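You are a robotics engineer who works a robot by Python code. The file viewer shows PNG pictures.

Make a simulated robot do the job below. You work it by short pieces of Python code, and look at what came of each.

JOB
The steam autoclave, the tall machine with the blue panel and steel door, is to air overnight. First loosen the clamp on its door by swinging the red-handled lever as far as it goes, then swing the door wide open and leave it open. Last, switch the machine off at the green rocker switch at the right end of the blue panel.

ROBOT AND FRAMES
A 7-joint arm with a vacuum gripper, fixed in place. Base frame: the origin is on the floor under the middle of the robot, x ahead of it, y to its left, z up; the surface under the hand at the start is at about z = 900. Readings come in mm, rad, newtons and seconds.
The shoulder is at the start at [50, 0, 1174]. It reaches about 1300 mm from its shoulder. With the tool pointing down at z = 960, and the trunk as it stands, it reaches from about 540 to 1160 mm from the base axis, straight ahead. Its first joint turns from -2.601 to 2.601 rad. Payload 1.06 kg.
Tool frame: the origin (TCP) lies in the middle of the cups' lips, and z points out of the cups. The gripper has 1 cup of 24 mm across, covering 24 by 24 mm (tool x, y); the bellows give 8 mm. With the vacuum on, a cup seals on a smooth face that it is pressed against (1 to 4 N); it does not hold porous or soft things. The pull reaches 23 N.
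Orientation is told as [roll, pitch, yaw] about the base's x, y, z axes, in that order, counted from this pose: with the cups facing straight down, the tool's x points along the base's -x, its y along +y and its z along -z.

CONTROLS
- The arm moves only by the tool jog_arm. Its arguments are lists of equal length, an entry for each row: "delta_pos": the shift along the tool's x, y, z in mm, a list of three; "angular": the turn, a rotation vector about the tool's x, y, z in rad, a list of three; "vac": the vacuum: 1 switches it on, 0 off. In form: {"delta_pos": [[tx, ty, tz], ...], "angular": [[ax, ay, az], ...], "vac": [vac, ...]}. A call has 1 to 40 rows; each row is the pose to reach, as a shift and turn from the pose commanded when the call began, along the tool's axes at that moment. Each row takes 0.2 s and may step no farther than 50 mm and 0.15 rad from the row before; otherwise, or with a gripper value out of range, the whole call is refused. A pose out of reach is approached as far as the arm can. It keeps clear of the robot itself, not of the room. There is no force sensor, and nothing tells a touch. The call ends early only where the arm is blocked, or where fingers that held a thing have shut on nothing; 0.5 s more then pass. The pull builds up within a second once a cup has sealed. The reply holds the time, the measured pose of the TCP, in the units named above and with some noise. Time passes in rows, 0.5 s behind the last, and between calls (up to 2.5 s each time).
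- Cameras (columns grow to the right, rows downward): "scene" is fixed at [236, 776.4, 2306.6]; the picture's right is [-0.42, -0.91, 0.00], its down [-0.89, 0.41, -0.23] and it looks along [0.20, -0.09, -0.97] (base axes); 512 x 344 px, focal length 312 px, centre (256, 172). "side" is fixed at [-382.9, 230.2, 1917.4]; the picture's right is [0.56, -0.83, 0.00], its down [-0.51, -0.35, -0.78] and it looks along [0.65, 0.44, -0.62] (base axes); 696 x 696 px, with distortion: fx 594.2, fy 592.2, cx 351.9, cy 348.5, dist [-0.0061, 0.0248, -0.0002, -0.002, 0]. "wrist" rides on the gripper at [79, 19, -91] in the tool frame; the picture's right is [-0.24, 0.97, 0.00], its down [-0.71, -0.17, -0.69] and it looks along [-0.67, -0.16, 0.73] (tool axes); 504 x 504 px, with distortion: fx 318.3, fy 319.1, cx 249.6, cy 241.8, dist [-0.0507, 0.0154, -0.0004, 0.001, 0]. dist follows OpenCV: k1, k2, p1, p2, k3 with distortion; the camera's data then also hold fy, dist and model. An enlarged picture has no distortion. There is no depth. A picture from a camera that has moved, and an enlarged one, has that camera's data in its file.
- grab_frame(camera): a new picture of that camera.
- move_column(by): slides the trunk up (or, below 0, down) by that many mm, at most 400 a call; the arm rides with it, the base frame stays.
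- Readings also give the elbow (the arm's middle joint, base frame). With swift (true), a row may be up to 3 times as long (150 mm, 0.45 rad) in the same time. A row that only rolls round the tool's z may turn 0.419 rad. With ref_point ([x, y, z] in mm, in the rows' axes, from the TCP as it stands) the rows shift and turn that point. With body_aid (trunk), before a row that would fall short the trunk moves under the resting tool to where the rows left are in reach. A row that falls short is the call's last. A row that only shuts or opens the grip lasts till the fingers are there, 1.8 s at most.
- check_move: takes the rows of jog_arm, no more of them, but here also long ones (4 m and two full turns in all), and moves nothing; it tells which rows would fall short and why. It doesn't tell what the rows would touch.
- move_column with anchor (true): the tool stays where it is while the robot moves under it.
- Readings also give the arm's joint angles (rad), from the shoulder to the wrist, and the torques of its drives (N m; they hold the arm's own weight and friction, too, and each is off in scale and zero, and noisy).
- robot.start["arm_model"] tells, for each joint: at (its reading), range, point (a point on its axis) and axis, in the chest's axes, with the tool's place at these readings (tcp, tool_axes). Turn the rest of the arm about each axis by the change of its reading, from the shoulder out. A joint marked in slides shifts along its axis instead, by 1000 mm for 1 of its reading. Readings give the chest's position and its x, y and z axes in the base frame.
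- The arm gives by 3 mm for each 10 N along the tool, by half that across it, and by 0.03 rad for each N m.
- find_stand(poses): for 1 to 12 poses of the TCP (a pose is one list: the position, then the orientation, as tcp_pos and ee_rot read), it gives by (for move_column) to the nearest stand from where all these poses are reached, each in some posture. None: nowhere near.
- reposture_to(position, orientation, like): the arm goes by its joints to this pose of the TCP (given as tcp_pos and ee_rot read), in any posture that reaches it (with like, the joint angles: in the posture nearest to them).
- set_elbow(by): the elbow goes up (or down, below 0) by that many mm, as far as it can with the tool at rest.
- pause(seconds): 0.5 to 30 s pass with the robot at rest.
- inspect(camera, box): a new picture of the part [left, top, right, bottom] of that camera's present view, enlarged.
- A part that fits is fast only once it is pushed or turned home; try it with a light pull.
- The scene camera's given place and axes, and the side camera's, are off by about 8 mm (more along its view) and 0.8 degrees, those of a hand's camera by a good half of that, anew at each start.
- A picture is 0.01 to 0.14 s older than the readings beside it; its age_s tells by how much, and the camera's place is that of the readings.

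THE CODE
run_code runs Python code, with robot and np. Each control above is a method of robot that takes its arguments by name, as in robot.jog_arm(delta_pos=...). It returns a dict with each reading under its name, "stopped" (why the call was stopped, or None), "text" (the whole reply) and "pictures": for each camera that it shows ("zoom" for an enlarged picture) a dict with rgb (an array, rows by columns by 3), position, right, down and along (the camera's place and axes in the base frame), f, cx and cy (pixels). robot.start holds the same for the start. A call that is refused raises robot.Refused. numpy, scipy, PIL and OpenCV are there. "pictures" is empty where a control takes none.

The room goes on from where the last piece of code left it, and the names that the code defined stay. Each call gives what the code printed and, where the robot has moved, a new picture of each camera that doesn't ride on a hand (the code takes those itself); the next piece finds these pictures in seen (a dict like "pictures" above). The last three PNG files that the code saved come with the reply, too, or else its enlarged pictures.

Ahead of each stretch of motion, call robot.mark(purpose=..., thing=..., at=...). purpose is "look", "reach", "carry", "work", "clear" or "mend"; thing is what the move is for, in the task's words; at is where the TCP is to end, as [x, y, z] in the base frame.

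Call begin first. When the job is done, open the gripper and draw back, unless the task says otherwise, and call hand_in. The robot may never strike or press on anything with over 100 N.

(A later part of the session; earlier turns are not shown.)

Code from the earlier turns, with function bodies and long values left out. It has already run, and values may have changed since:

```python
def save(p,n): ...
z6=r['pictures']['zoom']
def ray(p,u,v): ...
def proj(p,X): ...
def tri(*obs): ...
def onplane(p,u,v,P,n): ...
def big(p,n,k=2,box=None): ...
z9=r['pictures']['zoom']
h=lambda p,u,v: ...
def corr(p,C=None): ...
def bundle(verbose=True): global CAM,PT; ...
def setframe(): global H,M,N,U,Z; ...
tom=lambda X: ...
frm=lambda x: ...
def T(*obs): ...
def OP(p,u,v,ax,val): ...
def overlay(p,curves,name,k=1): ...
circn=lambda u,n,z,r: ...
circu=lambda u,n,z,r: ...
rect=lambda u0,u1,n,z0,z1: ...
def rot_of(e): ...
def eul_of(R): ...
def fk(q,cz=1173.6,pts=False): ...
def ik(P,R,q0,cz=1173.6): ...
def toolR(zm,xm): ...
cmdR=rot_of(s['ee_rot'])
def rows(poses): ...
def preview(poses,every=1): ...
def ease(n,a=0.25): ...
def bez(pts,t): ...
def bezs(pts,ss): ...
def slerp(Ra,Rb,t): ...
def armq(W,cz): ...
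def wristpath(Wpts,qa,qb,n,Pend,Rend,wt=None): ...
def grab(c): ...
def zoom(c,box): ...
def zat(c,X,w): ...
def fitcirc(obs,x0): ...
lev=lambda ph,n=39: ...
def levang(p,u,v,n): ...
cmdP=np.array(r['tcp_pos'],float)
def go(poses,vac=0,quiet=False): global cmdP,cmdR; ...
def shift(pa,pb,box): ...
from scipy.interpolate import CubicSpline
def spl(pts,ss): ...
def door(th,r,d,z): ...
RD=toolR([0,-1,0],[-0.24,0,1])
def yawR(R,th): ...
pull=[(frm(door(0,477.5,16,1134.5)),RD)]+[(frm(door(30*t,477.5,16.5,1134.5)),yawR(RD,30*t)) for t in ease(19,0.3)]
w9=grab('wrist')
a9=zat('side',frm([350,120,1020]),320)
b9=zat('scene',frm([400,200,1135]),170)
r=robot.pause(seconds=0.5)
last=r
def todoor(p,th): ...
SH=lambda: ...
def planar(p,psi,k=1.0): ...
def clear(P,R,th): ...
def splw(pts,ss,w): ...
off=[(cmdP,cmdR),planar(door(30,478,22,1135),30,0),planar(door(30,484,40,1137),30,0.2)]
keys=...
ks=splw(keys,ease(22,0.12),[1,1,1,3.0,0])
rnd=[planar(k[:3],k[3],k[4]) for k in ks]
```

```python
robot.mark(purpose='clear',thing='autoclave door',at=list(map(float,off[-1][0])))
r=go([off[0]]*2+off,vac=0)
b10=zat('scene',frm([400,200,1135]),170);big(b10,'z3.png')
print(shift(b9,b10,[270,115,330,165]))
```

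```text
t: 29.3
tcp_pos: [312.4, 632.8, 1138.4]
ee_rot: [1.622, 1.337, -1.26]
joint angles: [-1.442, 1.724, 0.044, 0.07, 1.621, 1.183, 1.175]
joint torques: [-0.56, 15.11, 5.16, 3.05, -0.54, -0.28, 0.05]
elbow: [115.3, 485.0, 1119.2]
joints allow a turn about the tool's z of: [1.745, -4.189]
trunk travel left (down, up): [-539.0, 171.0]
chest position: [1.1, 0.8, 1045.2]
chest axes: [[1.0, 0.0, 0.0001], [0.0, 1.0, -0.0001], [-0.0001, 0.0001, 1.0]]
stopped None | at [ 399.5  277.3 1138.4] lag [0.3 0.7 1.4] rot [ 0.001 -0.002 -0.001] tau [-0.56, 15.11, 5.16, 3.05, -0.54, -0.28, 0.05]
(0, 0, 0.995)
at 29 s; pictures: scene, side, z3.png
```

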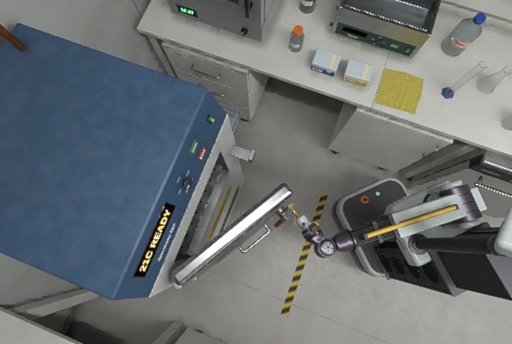

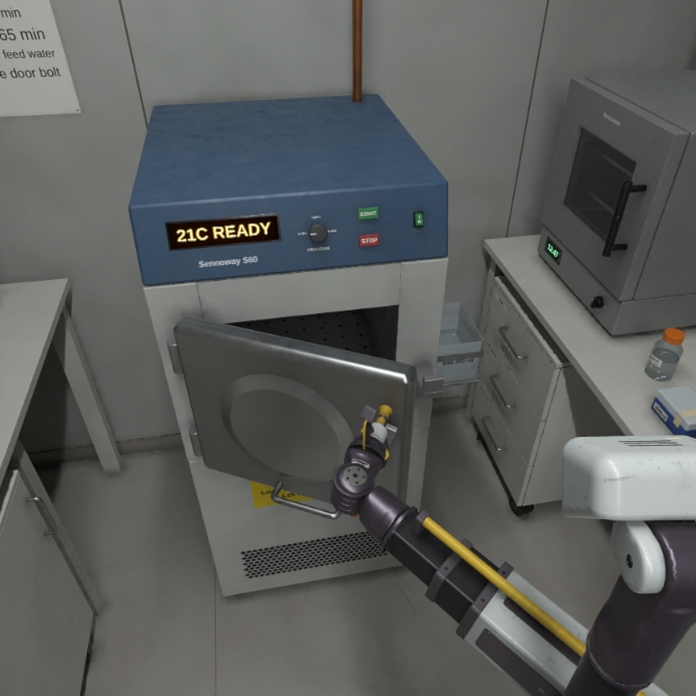

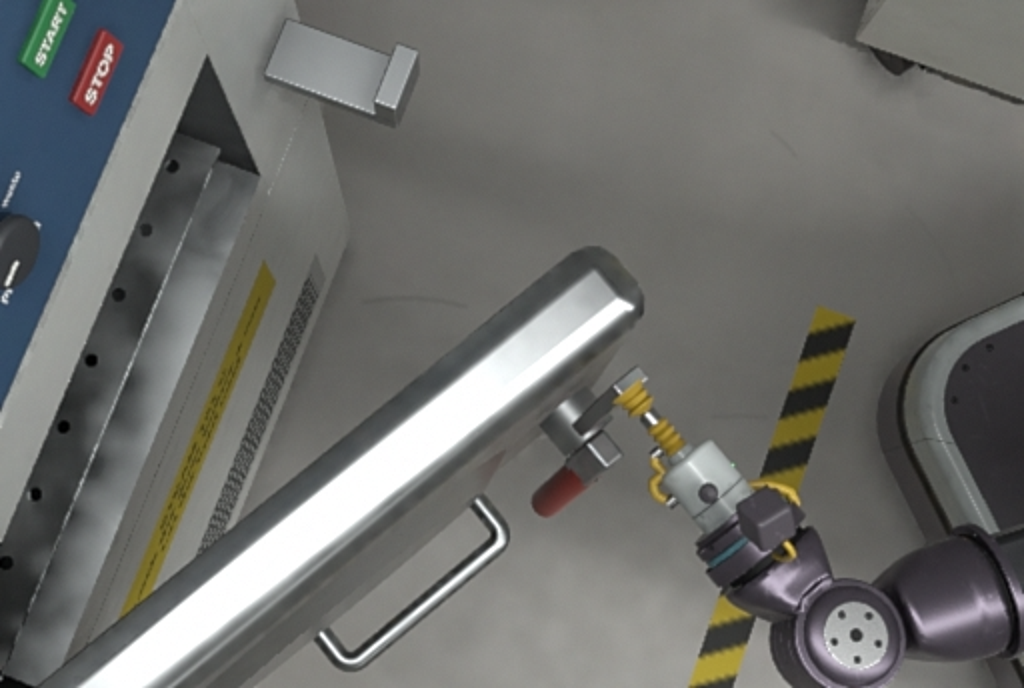

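```python
robot.mark(purpose='reach',thing='inner face of the autoclave door',at=list(map(float,rnd[-1][0])))
r=go(rnd,vac=0);r11=r
w11=grab('wrist');big(w11,'z1.png')
a11=zat('side',frm([470,170,1135]),180);save(a11,'z2.png')
b11=zat('scene',frm([400,200,1135]),170);big(b11,'z3.png')
print(shift(b9,b11,[270,135,330,165]))
```

```text
t: 34.2
tcp_pos: [418.6, 672.9, 1133.4]
ee_rot: [1.52, 1.338, 0.821]
joint angles: [-0.815, 1.693, 0.131, 0.148, 1.566, -1.63, 1.459]
joint torques: [-0.88, 21.08, 3.65, 2.99, 0.79, -0.15, 0.06]
elbow: [500.0, 475.5, 1126.0]
joints allow a turn about the tool's z of: [1.396, -4.363]
trunk travel left (down, up): [-539.0, 171.0]
chest position: [1.2, 0.8, 1045.2]
chest axes: [[1.0, 0.0, 0.0], [0.0, 1.0, -0.0001], [0.0, 0.0001, 1.0]]
stopped None | at [ 446.2  173.9 1133.4] lag [-1.3  1.  -1.6] rot [-0.003  0.005 -0.002] tau [-0.88, 21.08, 3.65, 2.99, 0.79, -0.15, 0.06]
(0, 0, 0.991)
at 34 s; pictures: scene, side, z1.png, z2.png, z3.png
```

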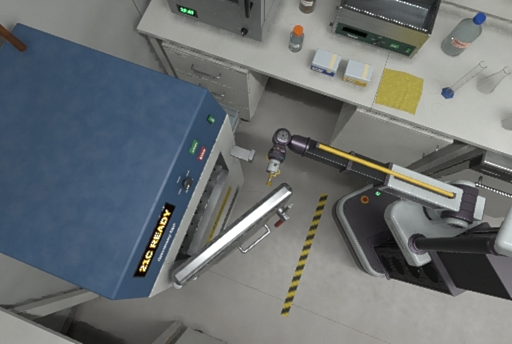

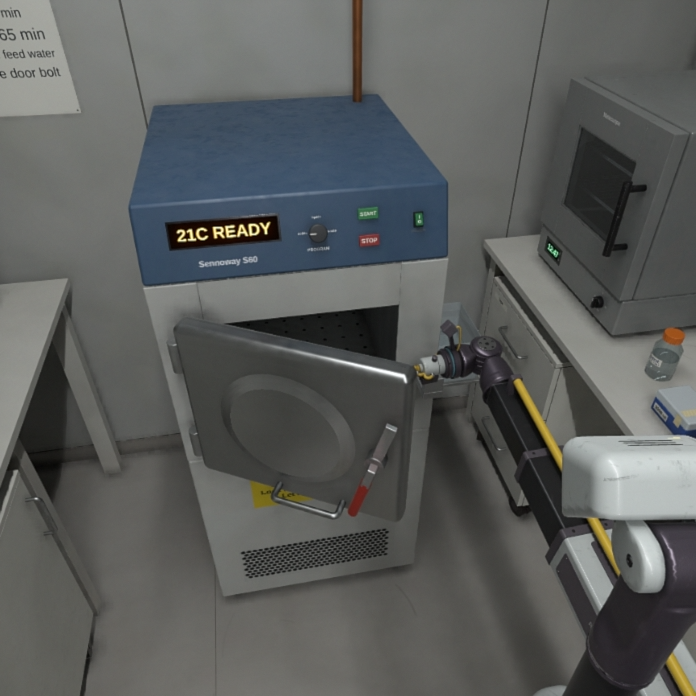

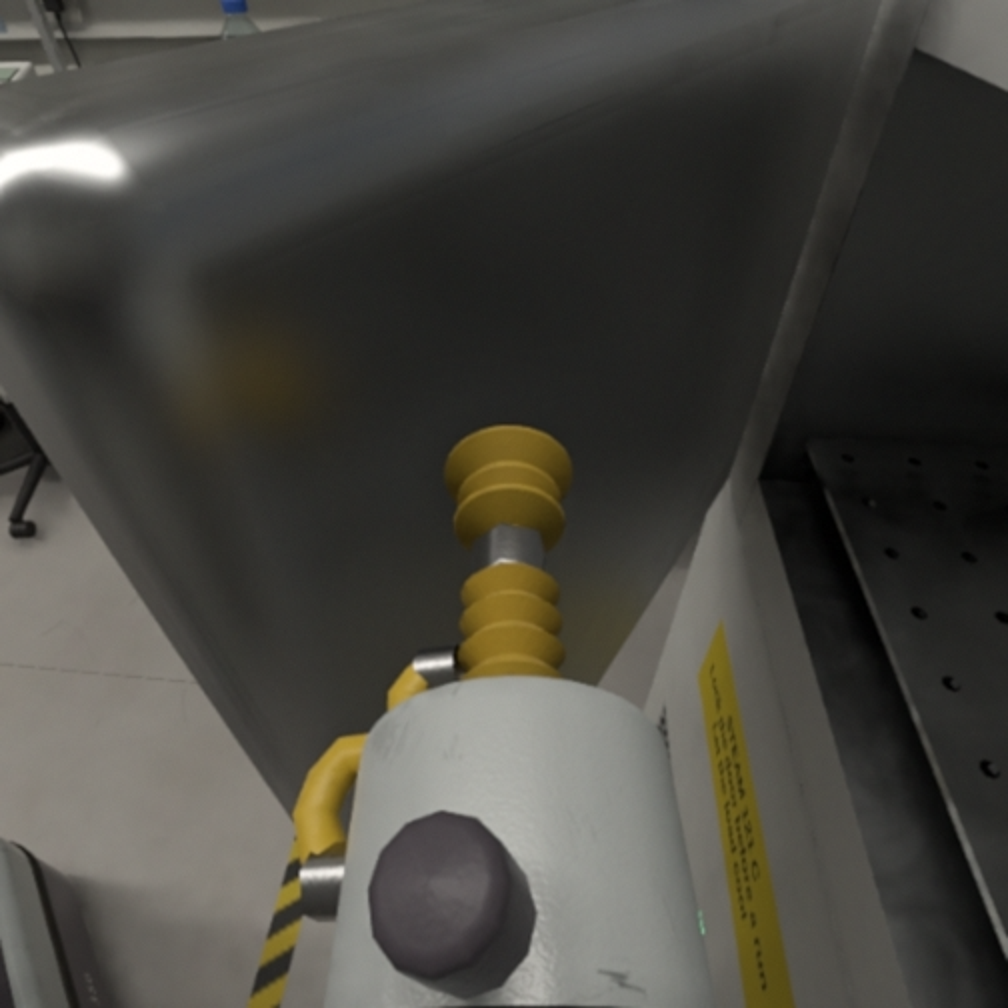

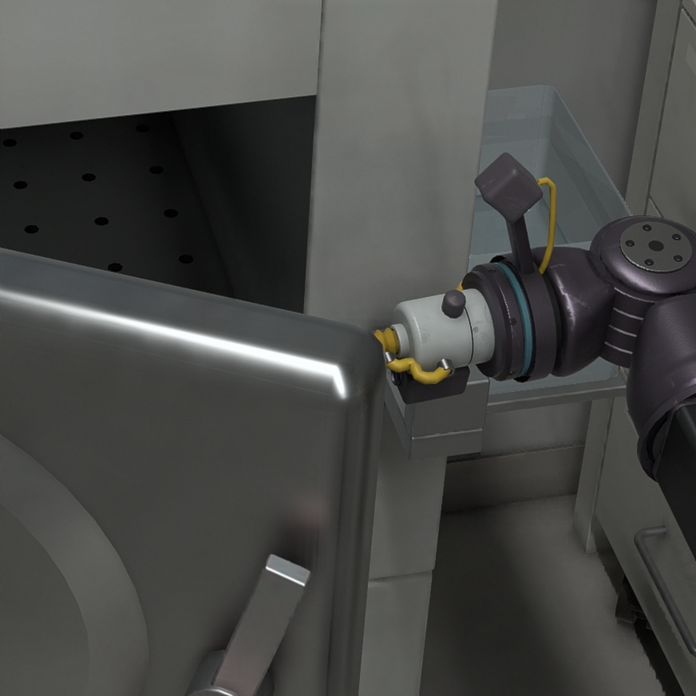

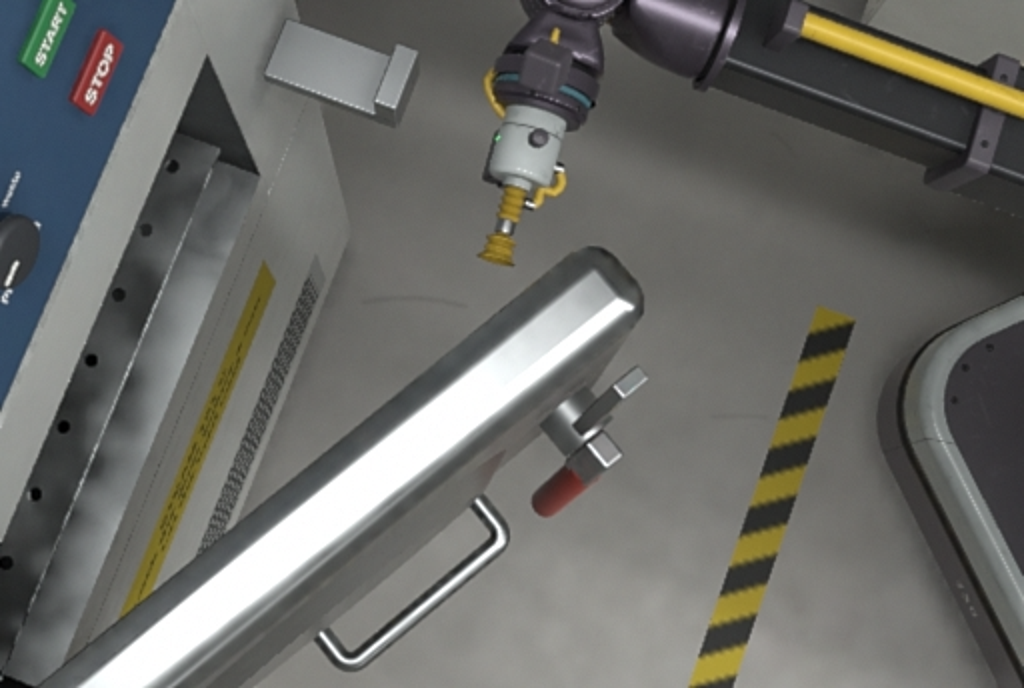

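```python
print('chair castor',OP(*h(w11,22,535),2,0))
def pushpose(th,psi):
    ob=np.radians(psi-(th-180));return planar(door(th,470,-44-12*abs(np.sin(ob)),1135),psi,1)
push=[pushpose(27.6+(84-27.6)*t,-95-1*t) for t in ease(28,0.2)]
preview(push+[pushpose(t,t-180) for t in range(88,121,4)],3)
```

```text
chair castor [-446.1 1529.1    0. ]
0 [ 441.  172. 1135.] W [ 633.  156. 1136.] [-0.82  1.69  0.14  0.14  1.57 -1.62  1.45] 6.9 0.001
3 [ 426.  206. 1135.] W [ 618.  189. 1136.] [-0.85  1.7   0.12  0.12  1.57 -1.6   1.46] 16.4 0.001
6 [ 397.  257. 1135.] W [ 589.  240. 1135.] [-0.89  1.7   0.1   0.1   1.57 -1.55  1.47] 19.8 0.002
9 [ 361.  305. 1135.] W [ 554.  287. 1133.] [-0.96  1.71  0.08  0.08  1.57 -1.49  1.47] 19.8 0.003
12 [ 320.  348. 1135.] W [ 512.  329. 1131.] [-1.04  1.71  0.06  0.06  1.57 -1.41  1.47] 19.9 0.004
15 [ 274.  385. 1135.] W [ 466.  366. 1128.] [-1.13  1.71  0.05  0.05  1.57 -1.32  1.47] 19.9 0.005
18 [ 223.  416. 1135.] W [ 415.  397. 1126.] [-1.23  1.71  0.05  0.05  1.57 -1.22  1.47] 19.9 0.004
21 [ 169.  441. 1135.] W [ 360.  422. 1124.] [-1.34  1.71  0.05  0.05  1.57 -1.12  1.46] 19.9 0.003
24 [ 116.  458. 1135.] W [ 307.  438. 1122.] [-1.43  1.7   0.06  0.06  1.57 -1.03  1.45] 16.5 0.002
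27 [  93.  463. 1135.] W [ 284.  443. 1122.] [-1.46  1.7   0.06  0.06  1.57 -0.99  1.44] 2.7 0.0
30 [  -5.  472. 1135.] W [ 186.  492. 1117.] [-1.64  1.68  0.08  0.08  1.57 -0.61  1.4 ] 32.9 0.07
33 [-103.  461. 1135.] W [  79.  520. 1116.] [-1.77  1.67  0.11  0.11  1.57 -0.28  1.36] 32.9 0.07
36 [-197.  429. 1135.] W [ -30.  525. 1117.] [-1.85  1.66  0.16  0.16  1.56  0.02  1.34] 32.9 0.07
would fall short: row 34, 35, 36, 37 (row 34: the arm would meet the robot's body; short by 18.0 mm and 0.035 rad; no clear posture reaches the last pose from here; it does with the tool turned by [-0.105, -0.07, 0.506] rad about the base axes; with body_aid the robot looks for a place from which the rows are in reach)
at 34 s; pictures: scene, side
```

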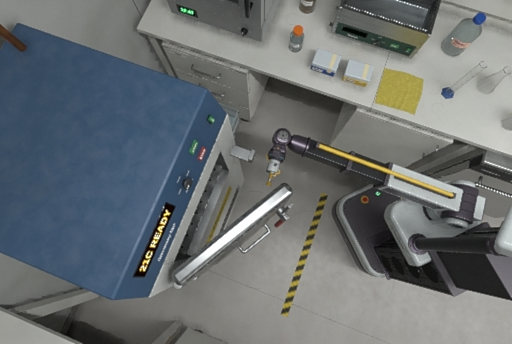

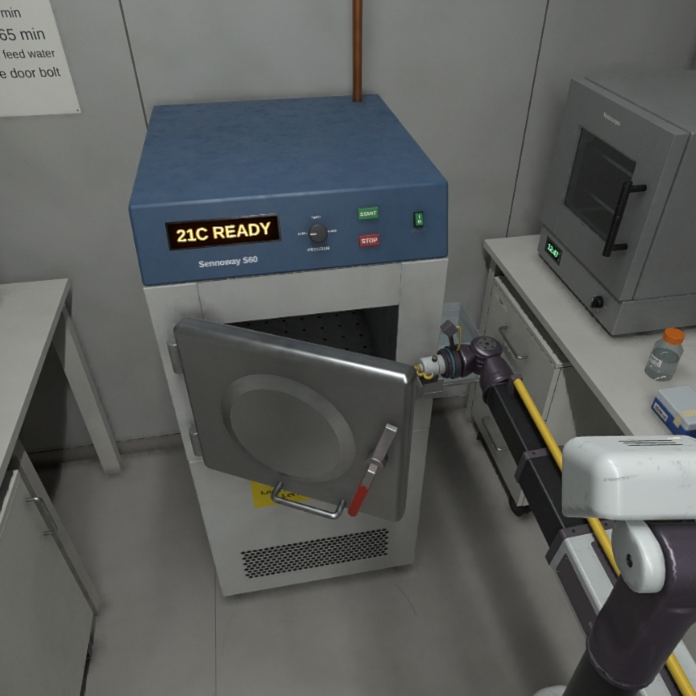

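```python
robot.mark(purpose='work',thing='autoclave door',at=list(map(float,push[-1][0])))
r=go(push,vac=0);r12=r
w12=grab('wrist');save(w12,'z1.png')
a12=zat('side',frm([50,250,1000]),340);save(a12,'z2.png')
b12=zat('scene',frm([50,250,1135]),220);big(b12,'z3.png')
```

```text
t: 40.3
tcp_pos: [-36.0, 716.9, 1136.4]
ee_rot: [1.838, 1.331, 1.146]
joint angles: [-1.464, 1.702, 0.054, 0.068, 1.56, -0.99, 1.452]
joint torques: [-2.41, 16.72, 5.53, 4.29, 0.6, -0.14, -0.01]
elbow: [104.1, 497.2, 1110.9]
joints allow a turn about the tool's z of: [1.571, -4.363]
trunk travel left (down, up): [-539.0, 171.0]
chest position: [1.3, 0.7, 1045.2]
chest axes: [[1.0, 0.0002, -0.0001], [-0.0002, 1.0, 0.0], [0.0001, 0.0, 1.0]]
stopped None | at [  93.6  464.2 1136.4] lag [0.7 1.3 1.4] rot [-0.004  0.007 -0.004] tau [-2.41, 16.72, 5.53, 4.29, 0.6, -0.14, -0.01]
at 40 s; pictures: scene, side, z1.png, z2.png, z3.png
```

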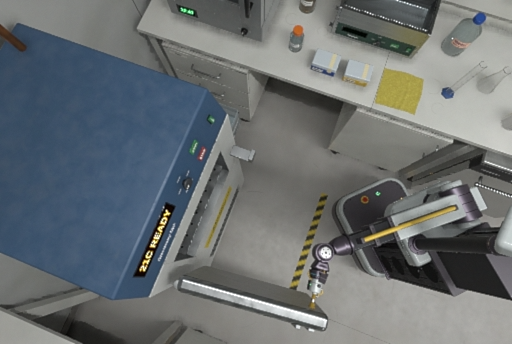

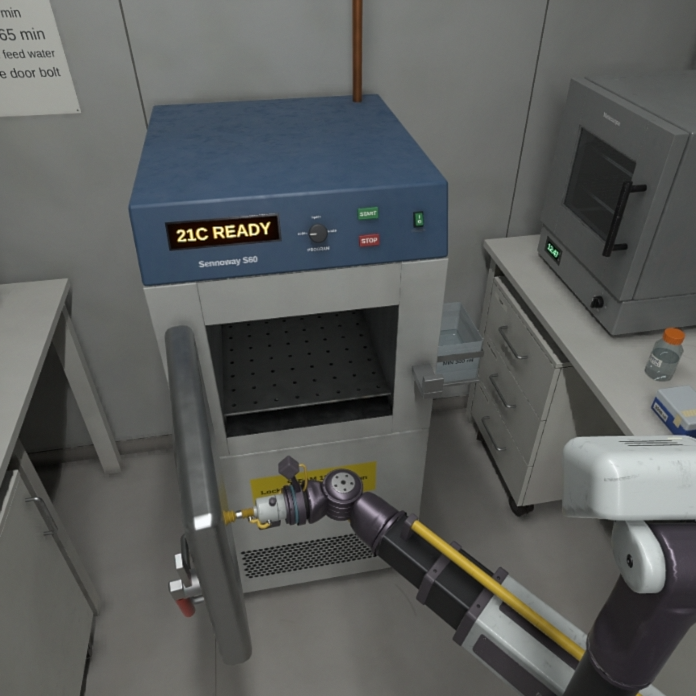

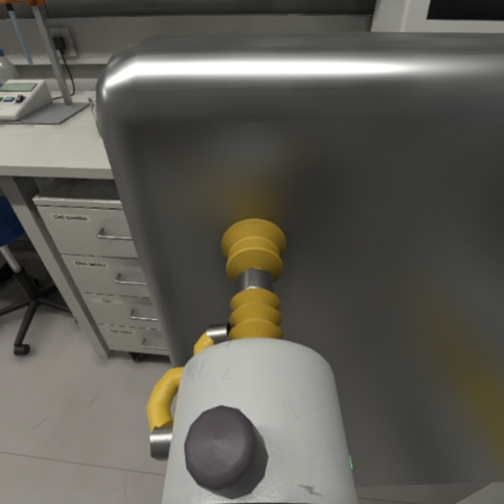

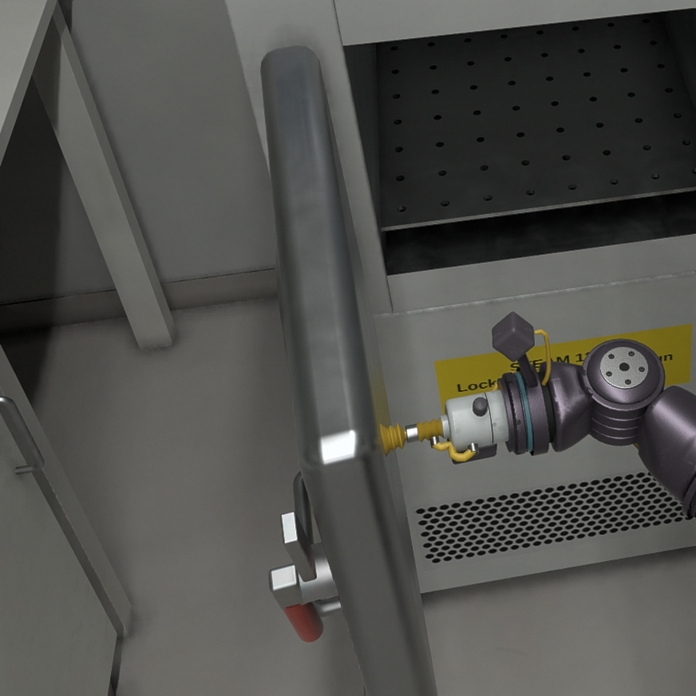

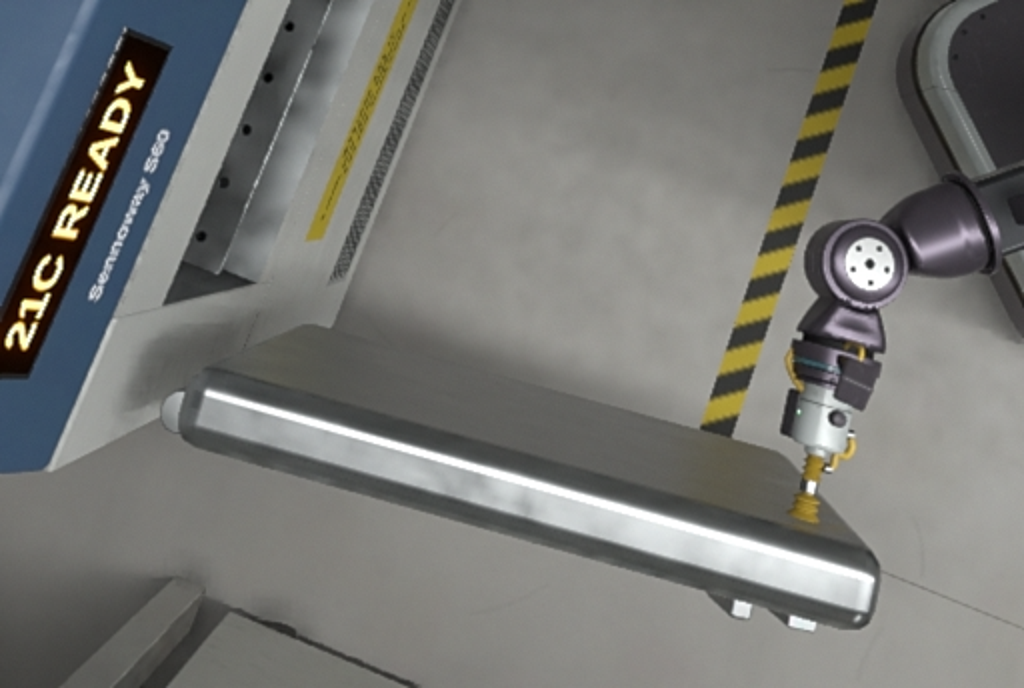

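```python
psi_of=lambda t:-96+(t-84)*0.25
preview([pushpose(t,psi_of(t)) for t in range(86,111,2)],6)
robot.mark(purpose='work',thing='autoclave door',at=list(map(float,pushpose(106.5,psi_of(106.5))[0])))
for tg in [[85,86.8,88.7,90.5],[92.8],[95.1],[97.4],[99.7],[102],[104.3],[106.5]]:
    r=go([pushpose(t,psi_of(t)) for t in tg],quiet=True);th=tg[-1]
    lag=-(np.array(r['tcp_pos'])-cmdP)@cmdR[:,2];print(th,round(lag,1))
    if r['stopped'] or lag>4.5 or r['joint torques'][0]<-6: break
w13=grab('wrist');save(w13,'z1.png')
a13=zat('side',frm([0,250,1000]),400);save(a13,'z2.png')
```

```text
0 [  77.  466. 1135.] W [ 269.  447. 1121.] [-1.49  1.7   0.07  0.07  1.57 -0.96  1.44] 16.2 0.009
6 [ -20.  472. 1135.] W [ 173.  463. 1120.] [-1.62  1.68  0.09  0.09  1.57 -0.78  1.41] 16.2 0.009
12 [-116.  458. 1135.] W [  77.  460. 1120.] [-1.7   1.67  0.13  0.13  1.57 -0.65  1.39] 16.2 0.009
every row is in reach
stopped None | at [  39.9  472.6 1134.4] lag [-1.   2.3 -0.6] rot [0.004 0.002 0.004] tau [-1.12, 16.83, 4.5, 3.97, 0.68, -0.15, -0.05]
90.5 -1.2
stopped None | at [  23.   475.3 1133.7] lag [ 0.6  3.6 -1.3] rot [ 0.001 -0.002  0.003] tau [-1.12, 17.57, 2.99, 1.89, 0.7, -0.1, -0.09]
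92.8 0.5
stopped None | at [   4.6  474.4 1135.2] lag [0.8 2.2 0.2] rot [-0.    -0.001  0.003] tau [-0.55, 18.83, 3.25, 2.74, 0.67, -0.21, -0.04]
95.1 0.7
stopped None | at [ -14.6  473.1 1134.3] lag [ 0.3  1.  -0.7] rot [ 0.001 -0.001  0.001] tau [-0.88, 18.58, 2.86, 2.91, 0.8, -0.25, 0.03]
97.4 0.3
stopped None | at [ -33.2  473.2 1133.8] lag [ 0.2  2.1 -1.2] rot [0.001 0.001 0.006] tau [-0.11, 17.91, 3.74, 2.2, 0.61, -0.46, 0.02]
99.7 0.2
stopped None | at [ -51.7  471.4 1132.9] lag [ 0.3  2.  -2.1] rot [ 0.001  0.001 -0.   ] tau [-1.34, 18.7, 2.48, 1.59, 0.76, -0.31, -0.05]
102 0.4
stopped None | at [ -70.8  469.9 1133.1] lag [-0.4  2.8 -1.9] rot [-0.     0.001  0.003] tau [-1.41, 20.21, 2.96, 1.86, 0.59, -0.28, 0.08]
104.3 -0.3
stopped None | at [ -83.2  468.2 1134.9] lag [ 4.7  4.  -0.1] rot [0.001 0.    0.002] tau [-0.25, 19.82, 11.13, 10.75, 0.57, 0.5, 0.16]
106.5 4.7
at 47 s; pictures: scene, side, z1.png, z2.png
```

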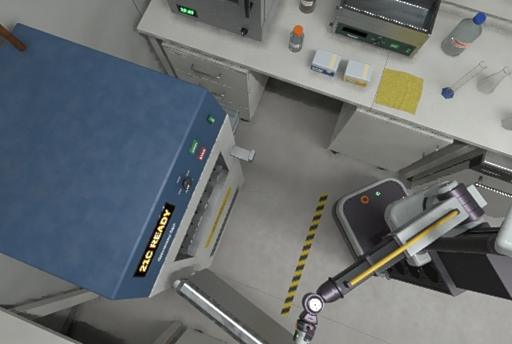

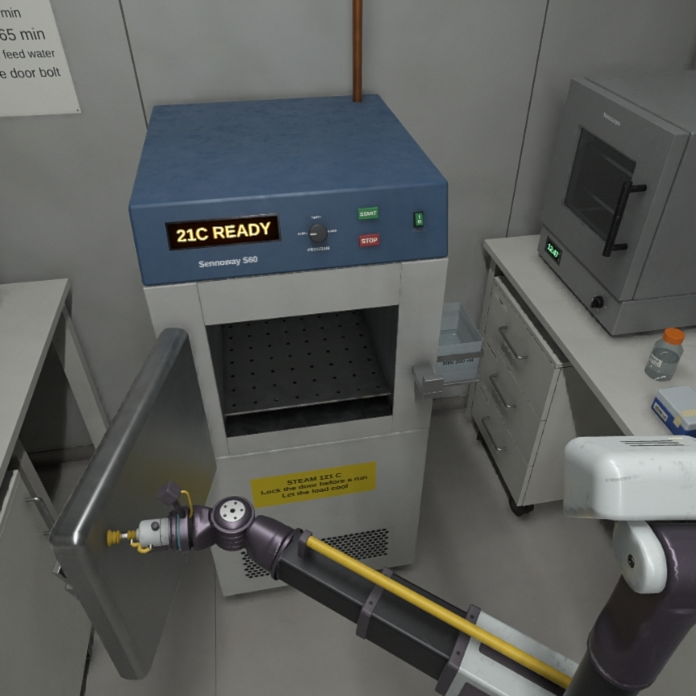

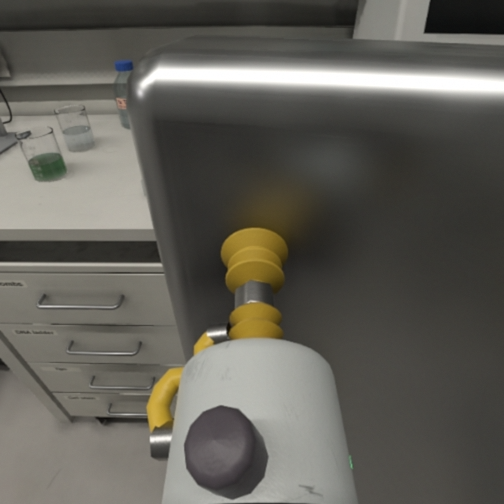

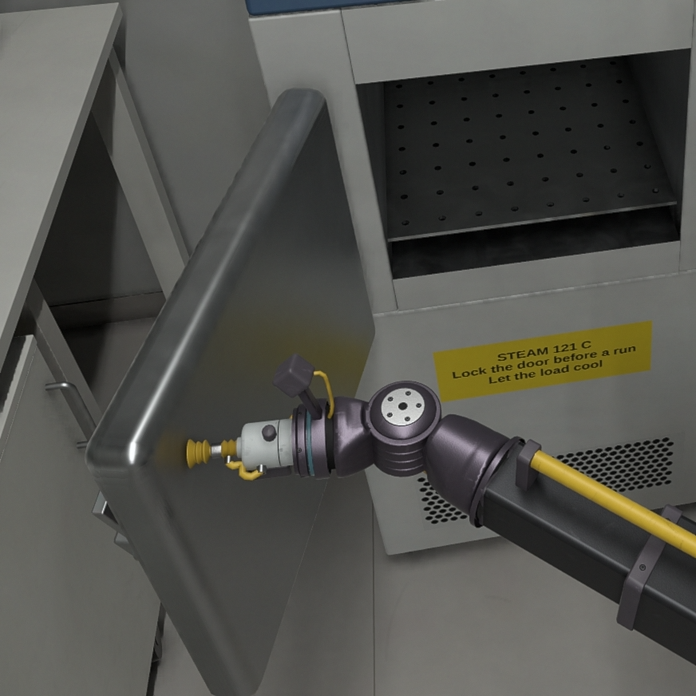

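```python
upv=tom(PT['dTL'])-tom(PT['dBL'])+tom(PT['swTL'])-tom(PT['swBL']);upv[0]=0;upv/=np.linalg.norm(upv);nv=np.array([0,upv[2],-upv[1]]);print(upv,nv)
def swframe():
    global SC
    SC=(tom(PT['swTR'])+tom(PT['swBL']))/2;print('bezel centre',SC)
swframe()
SM=np.stack([[1,0,0],upv,nv],1);tos=lambda m:((np.array(m)-SC)@SM).round(1);frs=lambda x:SC+np.array(x,float)@SM.T
for nm,o in dict(TL=[(z6,313,295),h(z9,478,341)],TR=[(z6,369,290),h(z9,499,297)],BL=[(z6,317,391),h(z9,524,382)],BR=[(z6,374,387),h(z9,546,338)]).items():
    X,e=T(*o);print(nm,X,tos(X),e)
for nm in ['I','O','swTL','swTR','swBL','start','stop']: print(nm,tos(tom(PT[nm])))
RS=toolR(-nv,upv+np.array([-0.24,0,0]))
PS=frm(frs([0,-17,60]))
qS=ik(PS,RS,[-1,2,.15,.15,0.2,-.7,2.6],last['chest position'][2]);print(qS)
RS2=toolR(-nv,-0.24*upv+np.array([1,0,0])*1.0+0.48*upv)
qS2=ik(PS,RS2,[-1,2,.15,.15,0.2,-.7,1.2],last['chest position'][2]);print(qS2,(RS2@[79,19,-91])@M@SM)
RS3=toolR(-nv,-0.24*upv-np.array([1,0,0])*1.0)
qS3=ik(PS,RS3,[-1,2,.15,.15,0.2,-.7,1.2],last['chest position'][2]);print(qS3,(RS3@[79,19,-91])@M@SM)
print(last['joint angles'])
```

```text
[ 0.    -0.298  0.955] [0.    0.955 0.298]
bezel centre [ 546.827  -70.838 1348.085]
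TL [ 540.   -69.  1362.1] [-6.8 12.8  5.9] [0.5, 0.5]
TR [ 554.1  -68.5 1362.4] [ 7.3 13.   6.5] [0.5, 0.5]
BL [ 539.5  -58.3 1341.6] [-7.3 -9.9 10. ] [0.4, 0.4]
BR [ 553.9  -57.5 1341.7] [  7.1 -10.1  10.8] [0.3, 0.3]
I [-0.4  6.6  8. ]
O [-0.5 -2.8 10.3]
swTL [-10.7  16.9  -0.2]
swTR [10.5 16.8  0.1]
swBL [-10.5 -16.8  -0.1]
start [-108.9   21.9    2.3]
stop [-109.8  -35.2    2.1]
[-0.94   2.024  0.173  0.173 -0.213 -0.77   3.106]
[-0.94   2.024  0.173  0.173 -0.213 -0.77  -1.606] [81.253 -0.039 91.   ]
[-0.94   2.024  0.173  0.173 -0.213 -0.77   1.535] [-81.253   0.039  91.   ]
[-1.681, 1.677, 0.11, 0.124, 1.566, -0.682, 1.405]
at 47 s; pictures: none, as the robot has not moved
```

```python
ax=np.array([0,np.cos(np.radians(4.5)),np.sin(np.radians(4.5))])
RS=toolR(-ax,[-1,0,-0.24])
tgt=frs([0,-12.5,8]);PS=frm(tgt+45*ax)
qS=ik(PS,RS,[-1,2,.15,.15,0.2,-.7,1.5],last['chest position'][2]);print(qS)
W0=tom(cmdP-193*cmdR[:,2]);W1=tom(PS-193*RS[:,2])
path3=wristpath([W0,W0+[250,10,30],W1+[0,170,-10],W1],ik(cmdP,cmdR,last['joint angles'],last['chest position'][2]),qS,28,PS,RS)
preview(path3)
```

```text
[-0.941  1.969  0.162  0.162 -0.327 -0.5    1.637]
0 [ -85.  463. 1134.] W [ 108.  463. 1120.] [-1.68  1.68  0.12  0.12  1.56 -0.68  1.4 ] 3.2 0.009
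1 [ -76.  461. 1133.] W [ 117.  463. 1121.] [-1.67  1.68  0.11  0.11  1.53 -0.68  1.4 ] 9.3 0.028
2 [ -62.  458. 1131.] W [ 131.  463. 1123.] [-1.66  1.68  0.11  0.11  1.49 -0.67  1.41] 15.1 0.045
3 [ -42.  452. 1129.] W [ 151.  463. 1127.] [-1.64  1.69  0.1   0.1   1.43 -0.67  1.42] 20.4 0.06
4 [ -18.  443. 1128.] W [ 174.  462. 1132.] [-1.61  1.7   0.09  0.09  1.36 -0.66  1.43] 25.1 0.073
5 [   8.  432. 1128.] W [ 199.  460. 1139.] [-1.58  1.72  0.09  0.09  1.28 -0.65  1.44] 29.0 0.084
6 [  37.  418. 1130.] W [ 225.  457. 1147.] [-1.55  1.73  0.08  0.08  1.2  -0.65  1.45] 31.9 0.09
7 [  66.  401. 1135.] W [ 251.  453. 1156.] [-1.52  1.75  0.07  0.07  1.12 -0.64  1.46] 33.7 0.093
8 [  96.  383. 1141.] W [ 276.  447. 1167.] [-1.48  1.77  0.07  0.07  1.04 -0.63  1.47] 35.3 0.096
9 [ 126.  364. 1148.] W [ 301.  441. 1178.] [-1.44  1.79  0.06  0.06  0.95 -0.62  1.48] 36.9 0.098
10 [ 157.  343. 1158.] W [ 325.  433. 1189.] [-1.4   1.81  0.06  0.06  0.87 -0.61  1.49] 38.5 0.1
11 [ 189.  321. 1168.] W [ 348.  424. 1202.] [-1.36  1.84  0.06  0.06  0.79 -0.61  1.5 ] 39.9 0.101
12 [ 221.  298. 1180.] W [ 371.  415. 1215.] [-1.32  1.86  0.06  0.06  0.7  -0.6   1.51] 41.1 0.102
13 [ 253.  275. 1194.] W [ 392.  404. 1228.] [-1.27  1.88  0.06  0.06  0.62 -0.59  1.52] 42.1 0.103
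14 [ 286.  251. 1208.] W [ 413.  392. 1242.] [-1.23  1.9   0.06  0.06  0.54 -0.58  1.53] 42.8 0.103
15 [ 318.  227. 1223.] W [ 433.  378. 1256.] [-1.19  1.92  0.07  0.07  0.46 -0.57  1.54] 43.1 0.103
16 [ 351.  203. 1238.] W [ 452.  364. 1270.] [-1.15  1.94  0.07  0.07  0.37 -0.57  1.55] 43.1 0.102
17 [ 382.  179. 1254.] W [ 470.  348. 1284.] [-1.11  1.95  0.08  0.08  0.29 -0.56  1.56] 42.7 0.1
18 [ 413.  154. 1269.] W [ 487.  330. 1297.] [-1.08  1.97  0.09  0.09  0.21 -0.55  1.57] 42.0 0.098
19 [ 441.  130. 1285.] W [ 502.  311. 1311.] [-1.04  1.98  0.1   0.1   0.12 -0.54  1.58] 40.9 0.095
20 [ 468.  105. 1299.] W [ 516.  290. 1323.] [-1.02  1.98  0.11  0.11  0.04 -0.54  1.59] 39.5 0.093
21 [ 492.   79. 1313.] W [ 527.  268. 1334.] [-0.99  1.99  0.12  0.12 -0.04 -0.53  1.6 ] 37.4 0.089
22 [ 512.   55. 1324.] W [ 536.  245. 1343.] [-0.97  1.99  0.13  0.13 -0.12 -0.52  1.61] 33.6 0.081
23 [ 527.   32. 1332.] W [ 542.  223. 1350.] [-0.96  1.98  0.14  0.14 -0.19 -0.51  1.62] 28.5 0.07
24 [ 537.   12. 1337.] W [ 545.  204. 1354.] [-0.95  1.98  0.15  0.15 -0.25 -0.51  1.63] 22.5 0.056
25 [ 543.   -2. 1340.] W [ 546.  190. 1356.] [-0.94  1.97  0.16  0.16 -0.29 -0.5   1.63] 16.2 0.041
26 [ 546.  -12. 1342.] W [ 547.  181. 1357.] [-0.94  1.97  0.16  0.16 -0.32 -0.5   1.64] 9.7 0.025
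27 [ 547.  -15. 1342.] W [ 547.  178. 1357.] [-0.94  1.97  0.16  0.16 -0.33 -0.5   1.64] 3.2 0.008
every row is in reach
at 47 s; pictures: scene, side
```

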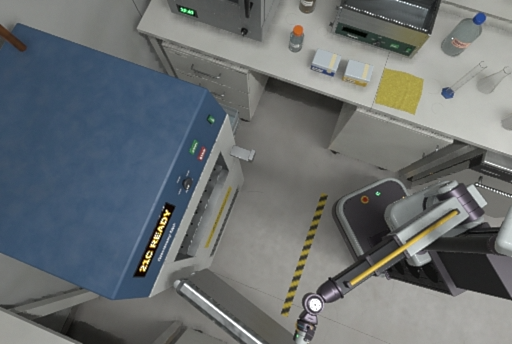

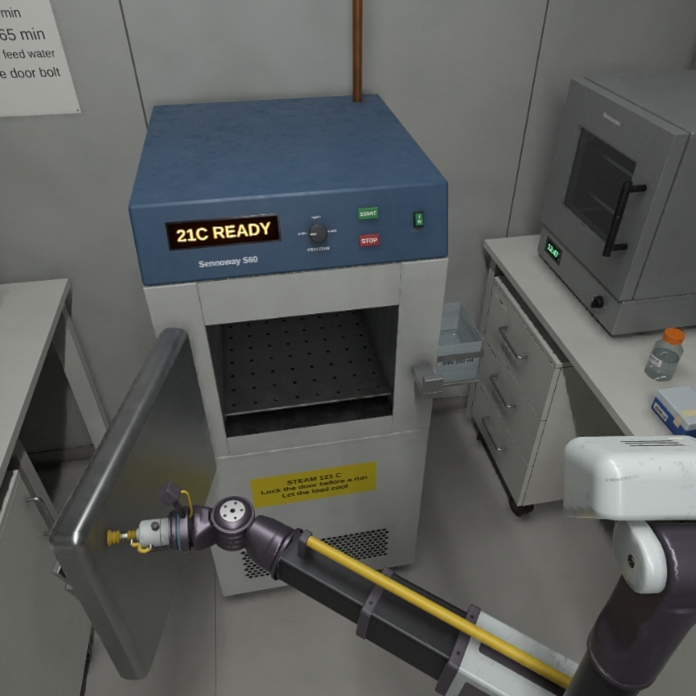

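```python
robot.mark(purpose='reach',thing='green rocker switch',at=list(map(float,PS)))
r=go(path3,vac=0);r14=r
w14=grab('wrist');big(w14,'z1.png')
a14=zat('side',frm(SC+[0,25,0]),116);save(a14,'z2.png')
b14=zat('scene',frm(SC+[0,25,0]),86);big(b14,'z3.png')
for nm,X in [('tcp',r['tcp_pos']),('O',PT['O']),('I',PT['I'])]: print(nm,proj(corr(w14),X)*2+.5,proj(corr(a14),X),proj(corr(b14),X)*2+.5)
```

```text
t: 53.2
tcp_pos: [622.6, 734.0, 1342.9]
ee_rot: [1.491, -0.23, -0.763]
joint angles: [-0.939, 1.972, 0.157, 0.168, -0.318, -0.501, 1.632]
joint torques: [-0.46, 19.81, 14.11, 8.76, 0.06, 0.42, 0.09]
elbow: [432.8, 522.5, 1321.0]
joints allow a turn about the tool's z of: [1.396, -4.538]
trunk travel left (down, up): [-539.0, 171.0]
chest position: [-0.6, 2.0, 1045.4]
chest axes: [[1.0, 0.0, 0.0], [0.0, 1.0, -0.0002], [0.0, 0.0002, 1.0]]
stopped None | at [ 547.3  -13.6 1342.9] lag [0.5 1.  0.8] rot [ 0.001 -0.004  0.004] tau [-0.46, 19.81, 14.11, 8.76, 0.06, 0.42, 0.09]
tcp [[512.631 471.138]] [[375.659 399.964]] [[626.508 385.788]]
O [[546.093 343.619]] [[337.763 326.499]] [[465.317 325.018]]
I [[579.506 334.296]] [[335.539 298.941]] [[443.678 307.281]]
at 53 s; pictures: scene, side, z1.png, z2.png, z3.png
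```

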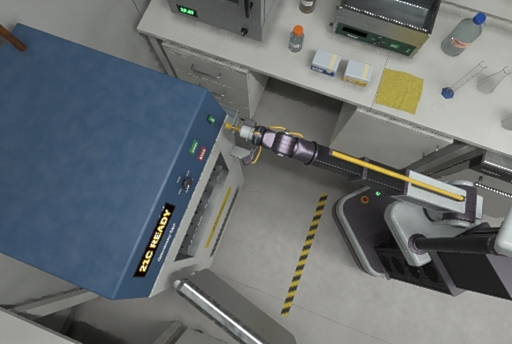

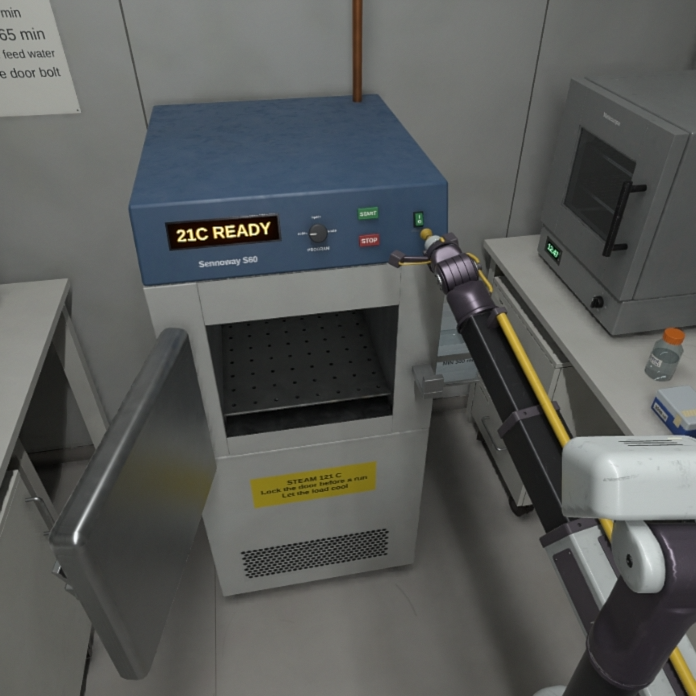

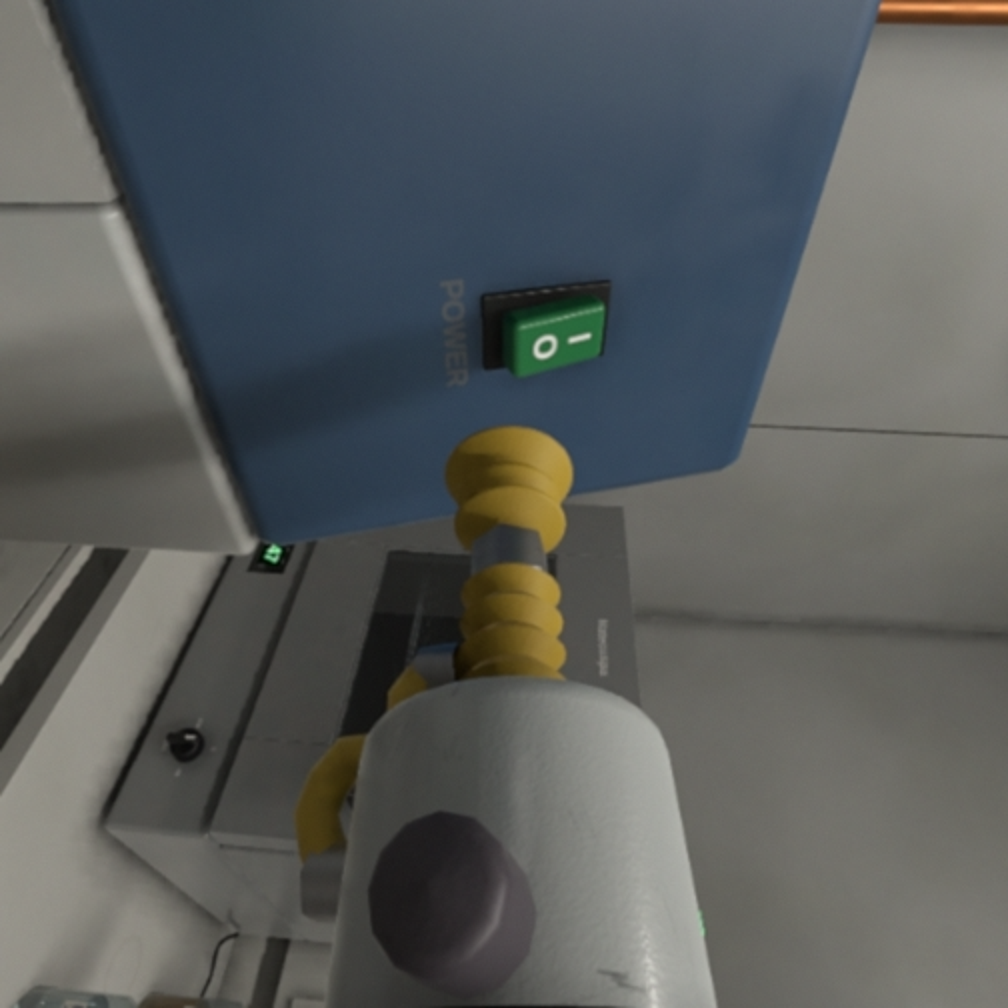

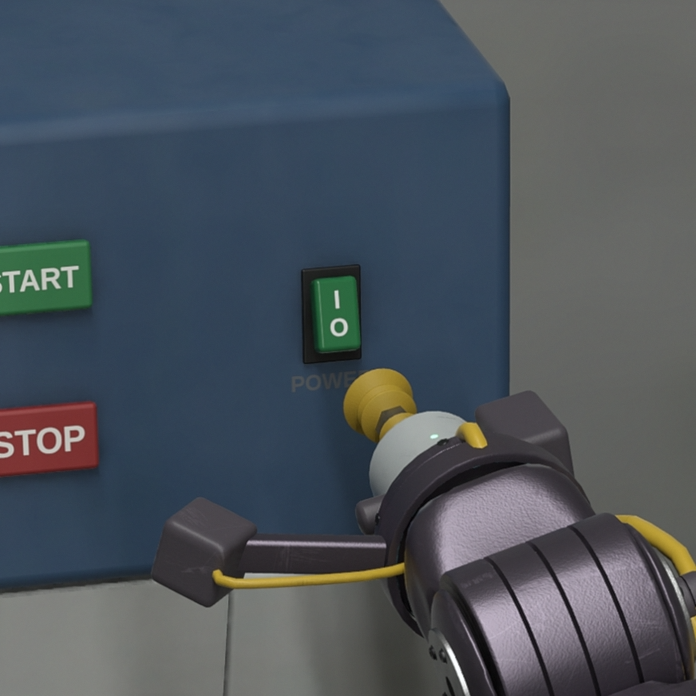

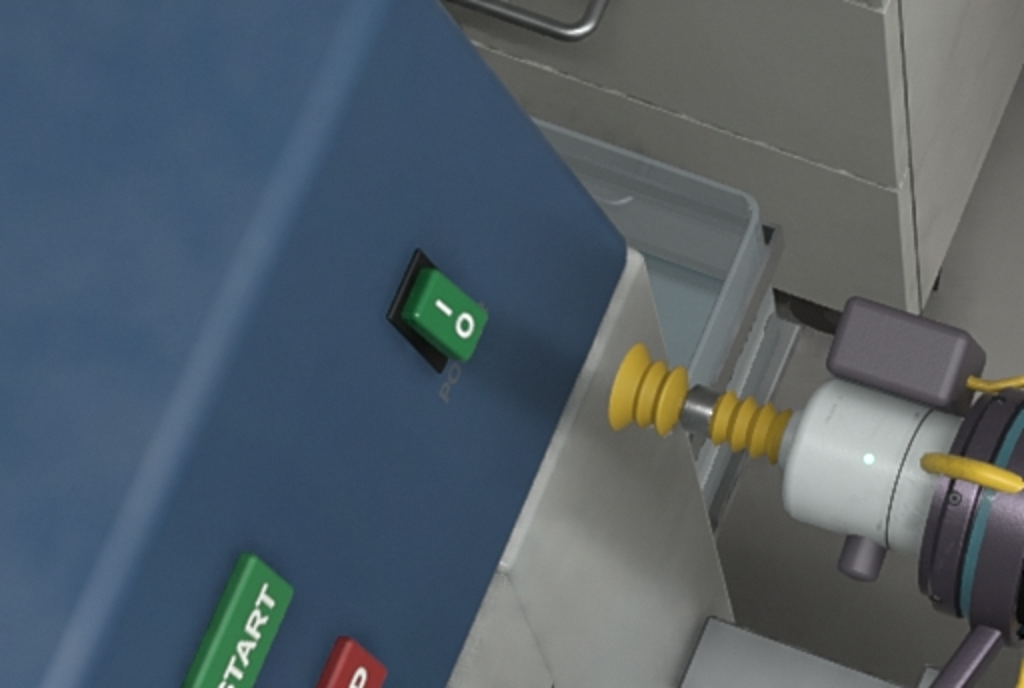

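```python
press=[(frm(tgt+[0,0,-0.5]+d*ax),RS) for d in [37,22,9,2,-3,-6.5,-9]]
robot.mark(purpose='work',thing='green rocker switch',at=list(map(float,press[-1][0])))
r=go(press,vac=0)
w15=zoom('wrist',[170,150,350,330]);save(w15,'z1.png')
b15=zat('scene',frm(SC+[0,25,0]),86);big(b15,'z3.png')
```

```text
t: 54.9
tcp_pos: [658.9, 771.8, 1337.8]
ee_rot: [1.491, -0.23, -0.762]
joint angles: [-0.93, 1.943, 0.18, 0.19, -0.312, -0.471, 1.632]
joint torques: [-1.48, 21.42, 16.41, 13.04, 0.06, 0.64, 0.15]
elbow: [468.5, 557.5, 1315.3]
joints allow a turn about the tool's z of: [1.396, -4.538]
trunk travel left (down, up): [-539.0, 171.0]
chest position: [-0.8, 1.6, 1045.4]
chest axes: [[1.0, -0.0001, 0.0002], [0.0001, 1.0, 0.0002], [-0.0002, -0.0002, 1.0]]
stopped None | at [ 546.2  -66.  1337.8] lag [-0.6  2.5  0.5] rot [ 0.001 -0.004  0.005] tau [-1.48, 21.42, 16.41, 13.04, 0.06, 0.64, 0.15]
at 55 s; pictures: scene, side, z1.png, z3.png
```

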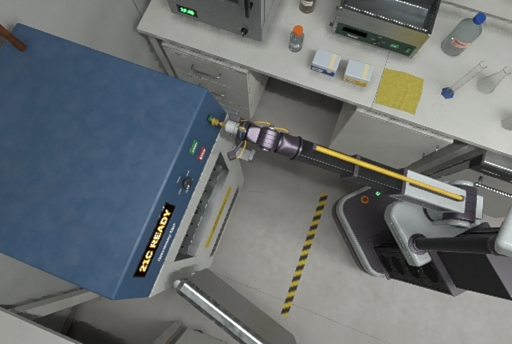

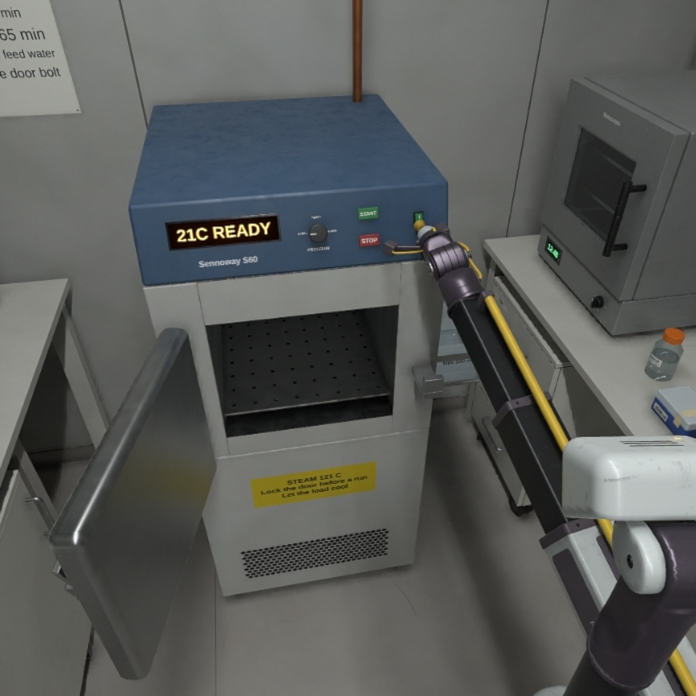

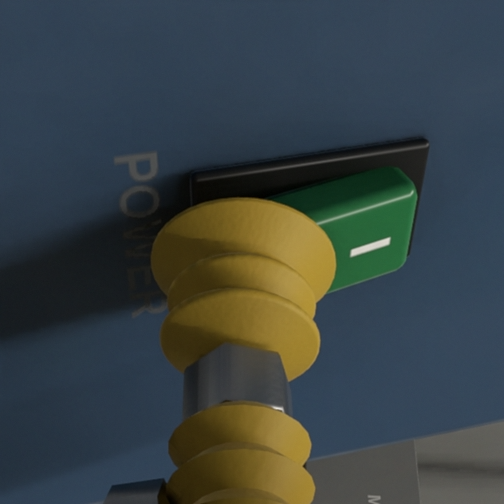

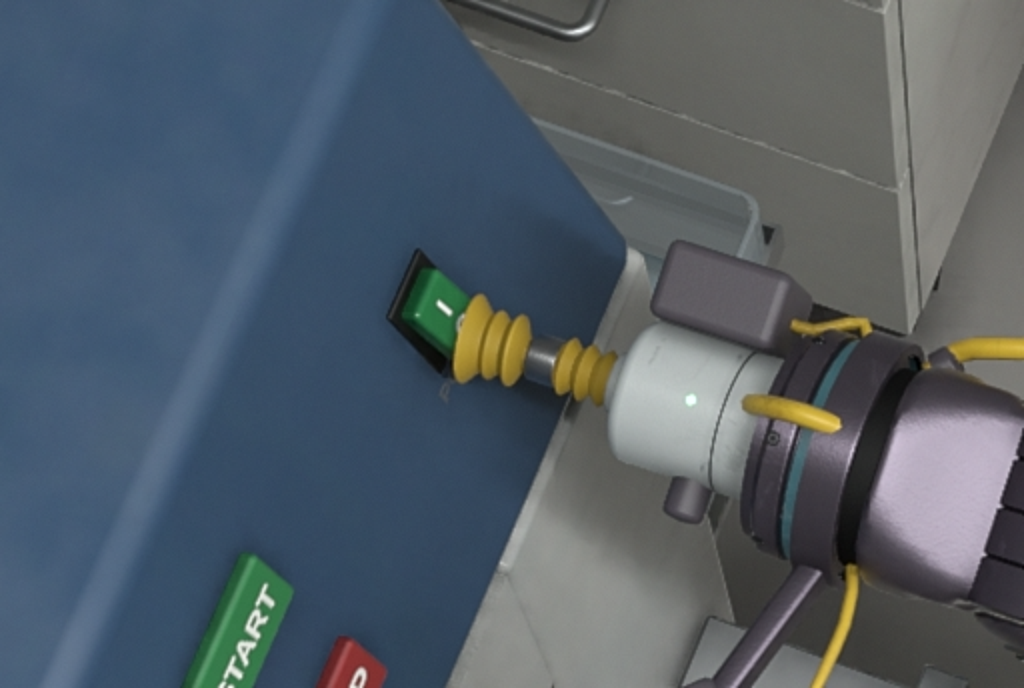

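```python
press=[(frm(tgt+[0,0,-0.5]+d*ax),RS) for d in [-11.5,-14]]
robot.mark(purpose='work',thing='green rocker switch',at=list(map(float,press[-1][0])))
r=go(press,vac=0)
w15=zoom('wrist',[170,150,350,330]);save(w15,'z1.png')
b15=zat('scene',frm(SC+[0,25,0]),86);big(b15,'z3.png')
```

```text
t: 55.6
tcp_pos: [662.2, 772.3, 1338.4]
ee_rot: [1.492, -0.23, -0.762]
joint angles: [-0.929, 1.941, 0.182, 0.192, -0.311, -0.468, 1.63]
joint torques: [-1.15, 21.75, 18.54, 15.1, 0.1, 0.77, 0.06]
elbow: [471.1, 560.2, 1316.0]
joints allow a turn about the tool's z of: [1.396, -4.538]
trunk travel left (down, up): [-539.0, 171.0]
chest position: [-0.9, 1.5, 1045.4]
chest axes: [[1.0, -0.0001, 0.0003], [0.0001, 1.0, 0.0004], [-0.0003, -0.0004, 1.0]]
stopped None | at [ 548.2  -68.7 1338.4] lag [1.4 4.8 1.5] rot [ 0.002 -0.004  0.005] tau [-1.15, 21.75, 18.54, 15.1, 0.1, 0.77, 0.06]
at 56 s; pictures: scene, side, z1.png, z3.png
```

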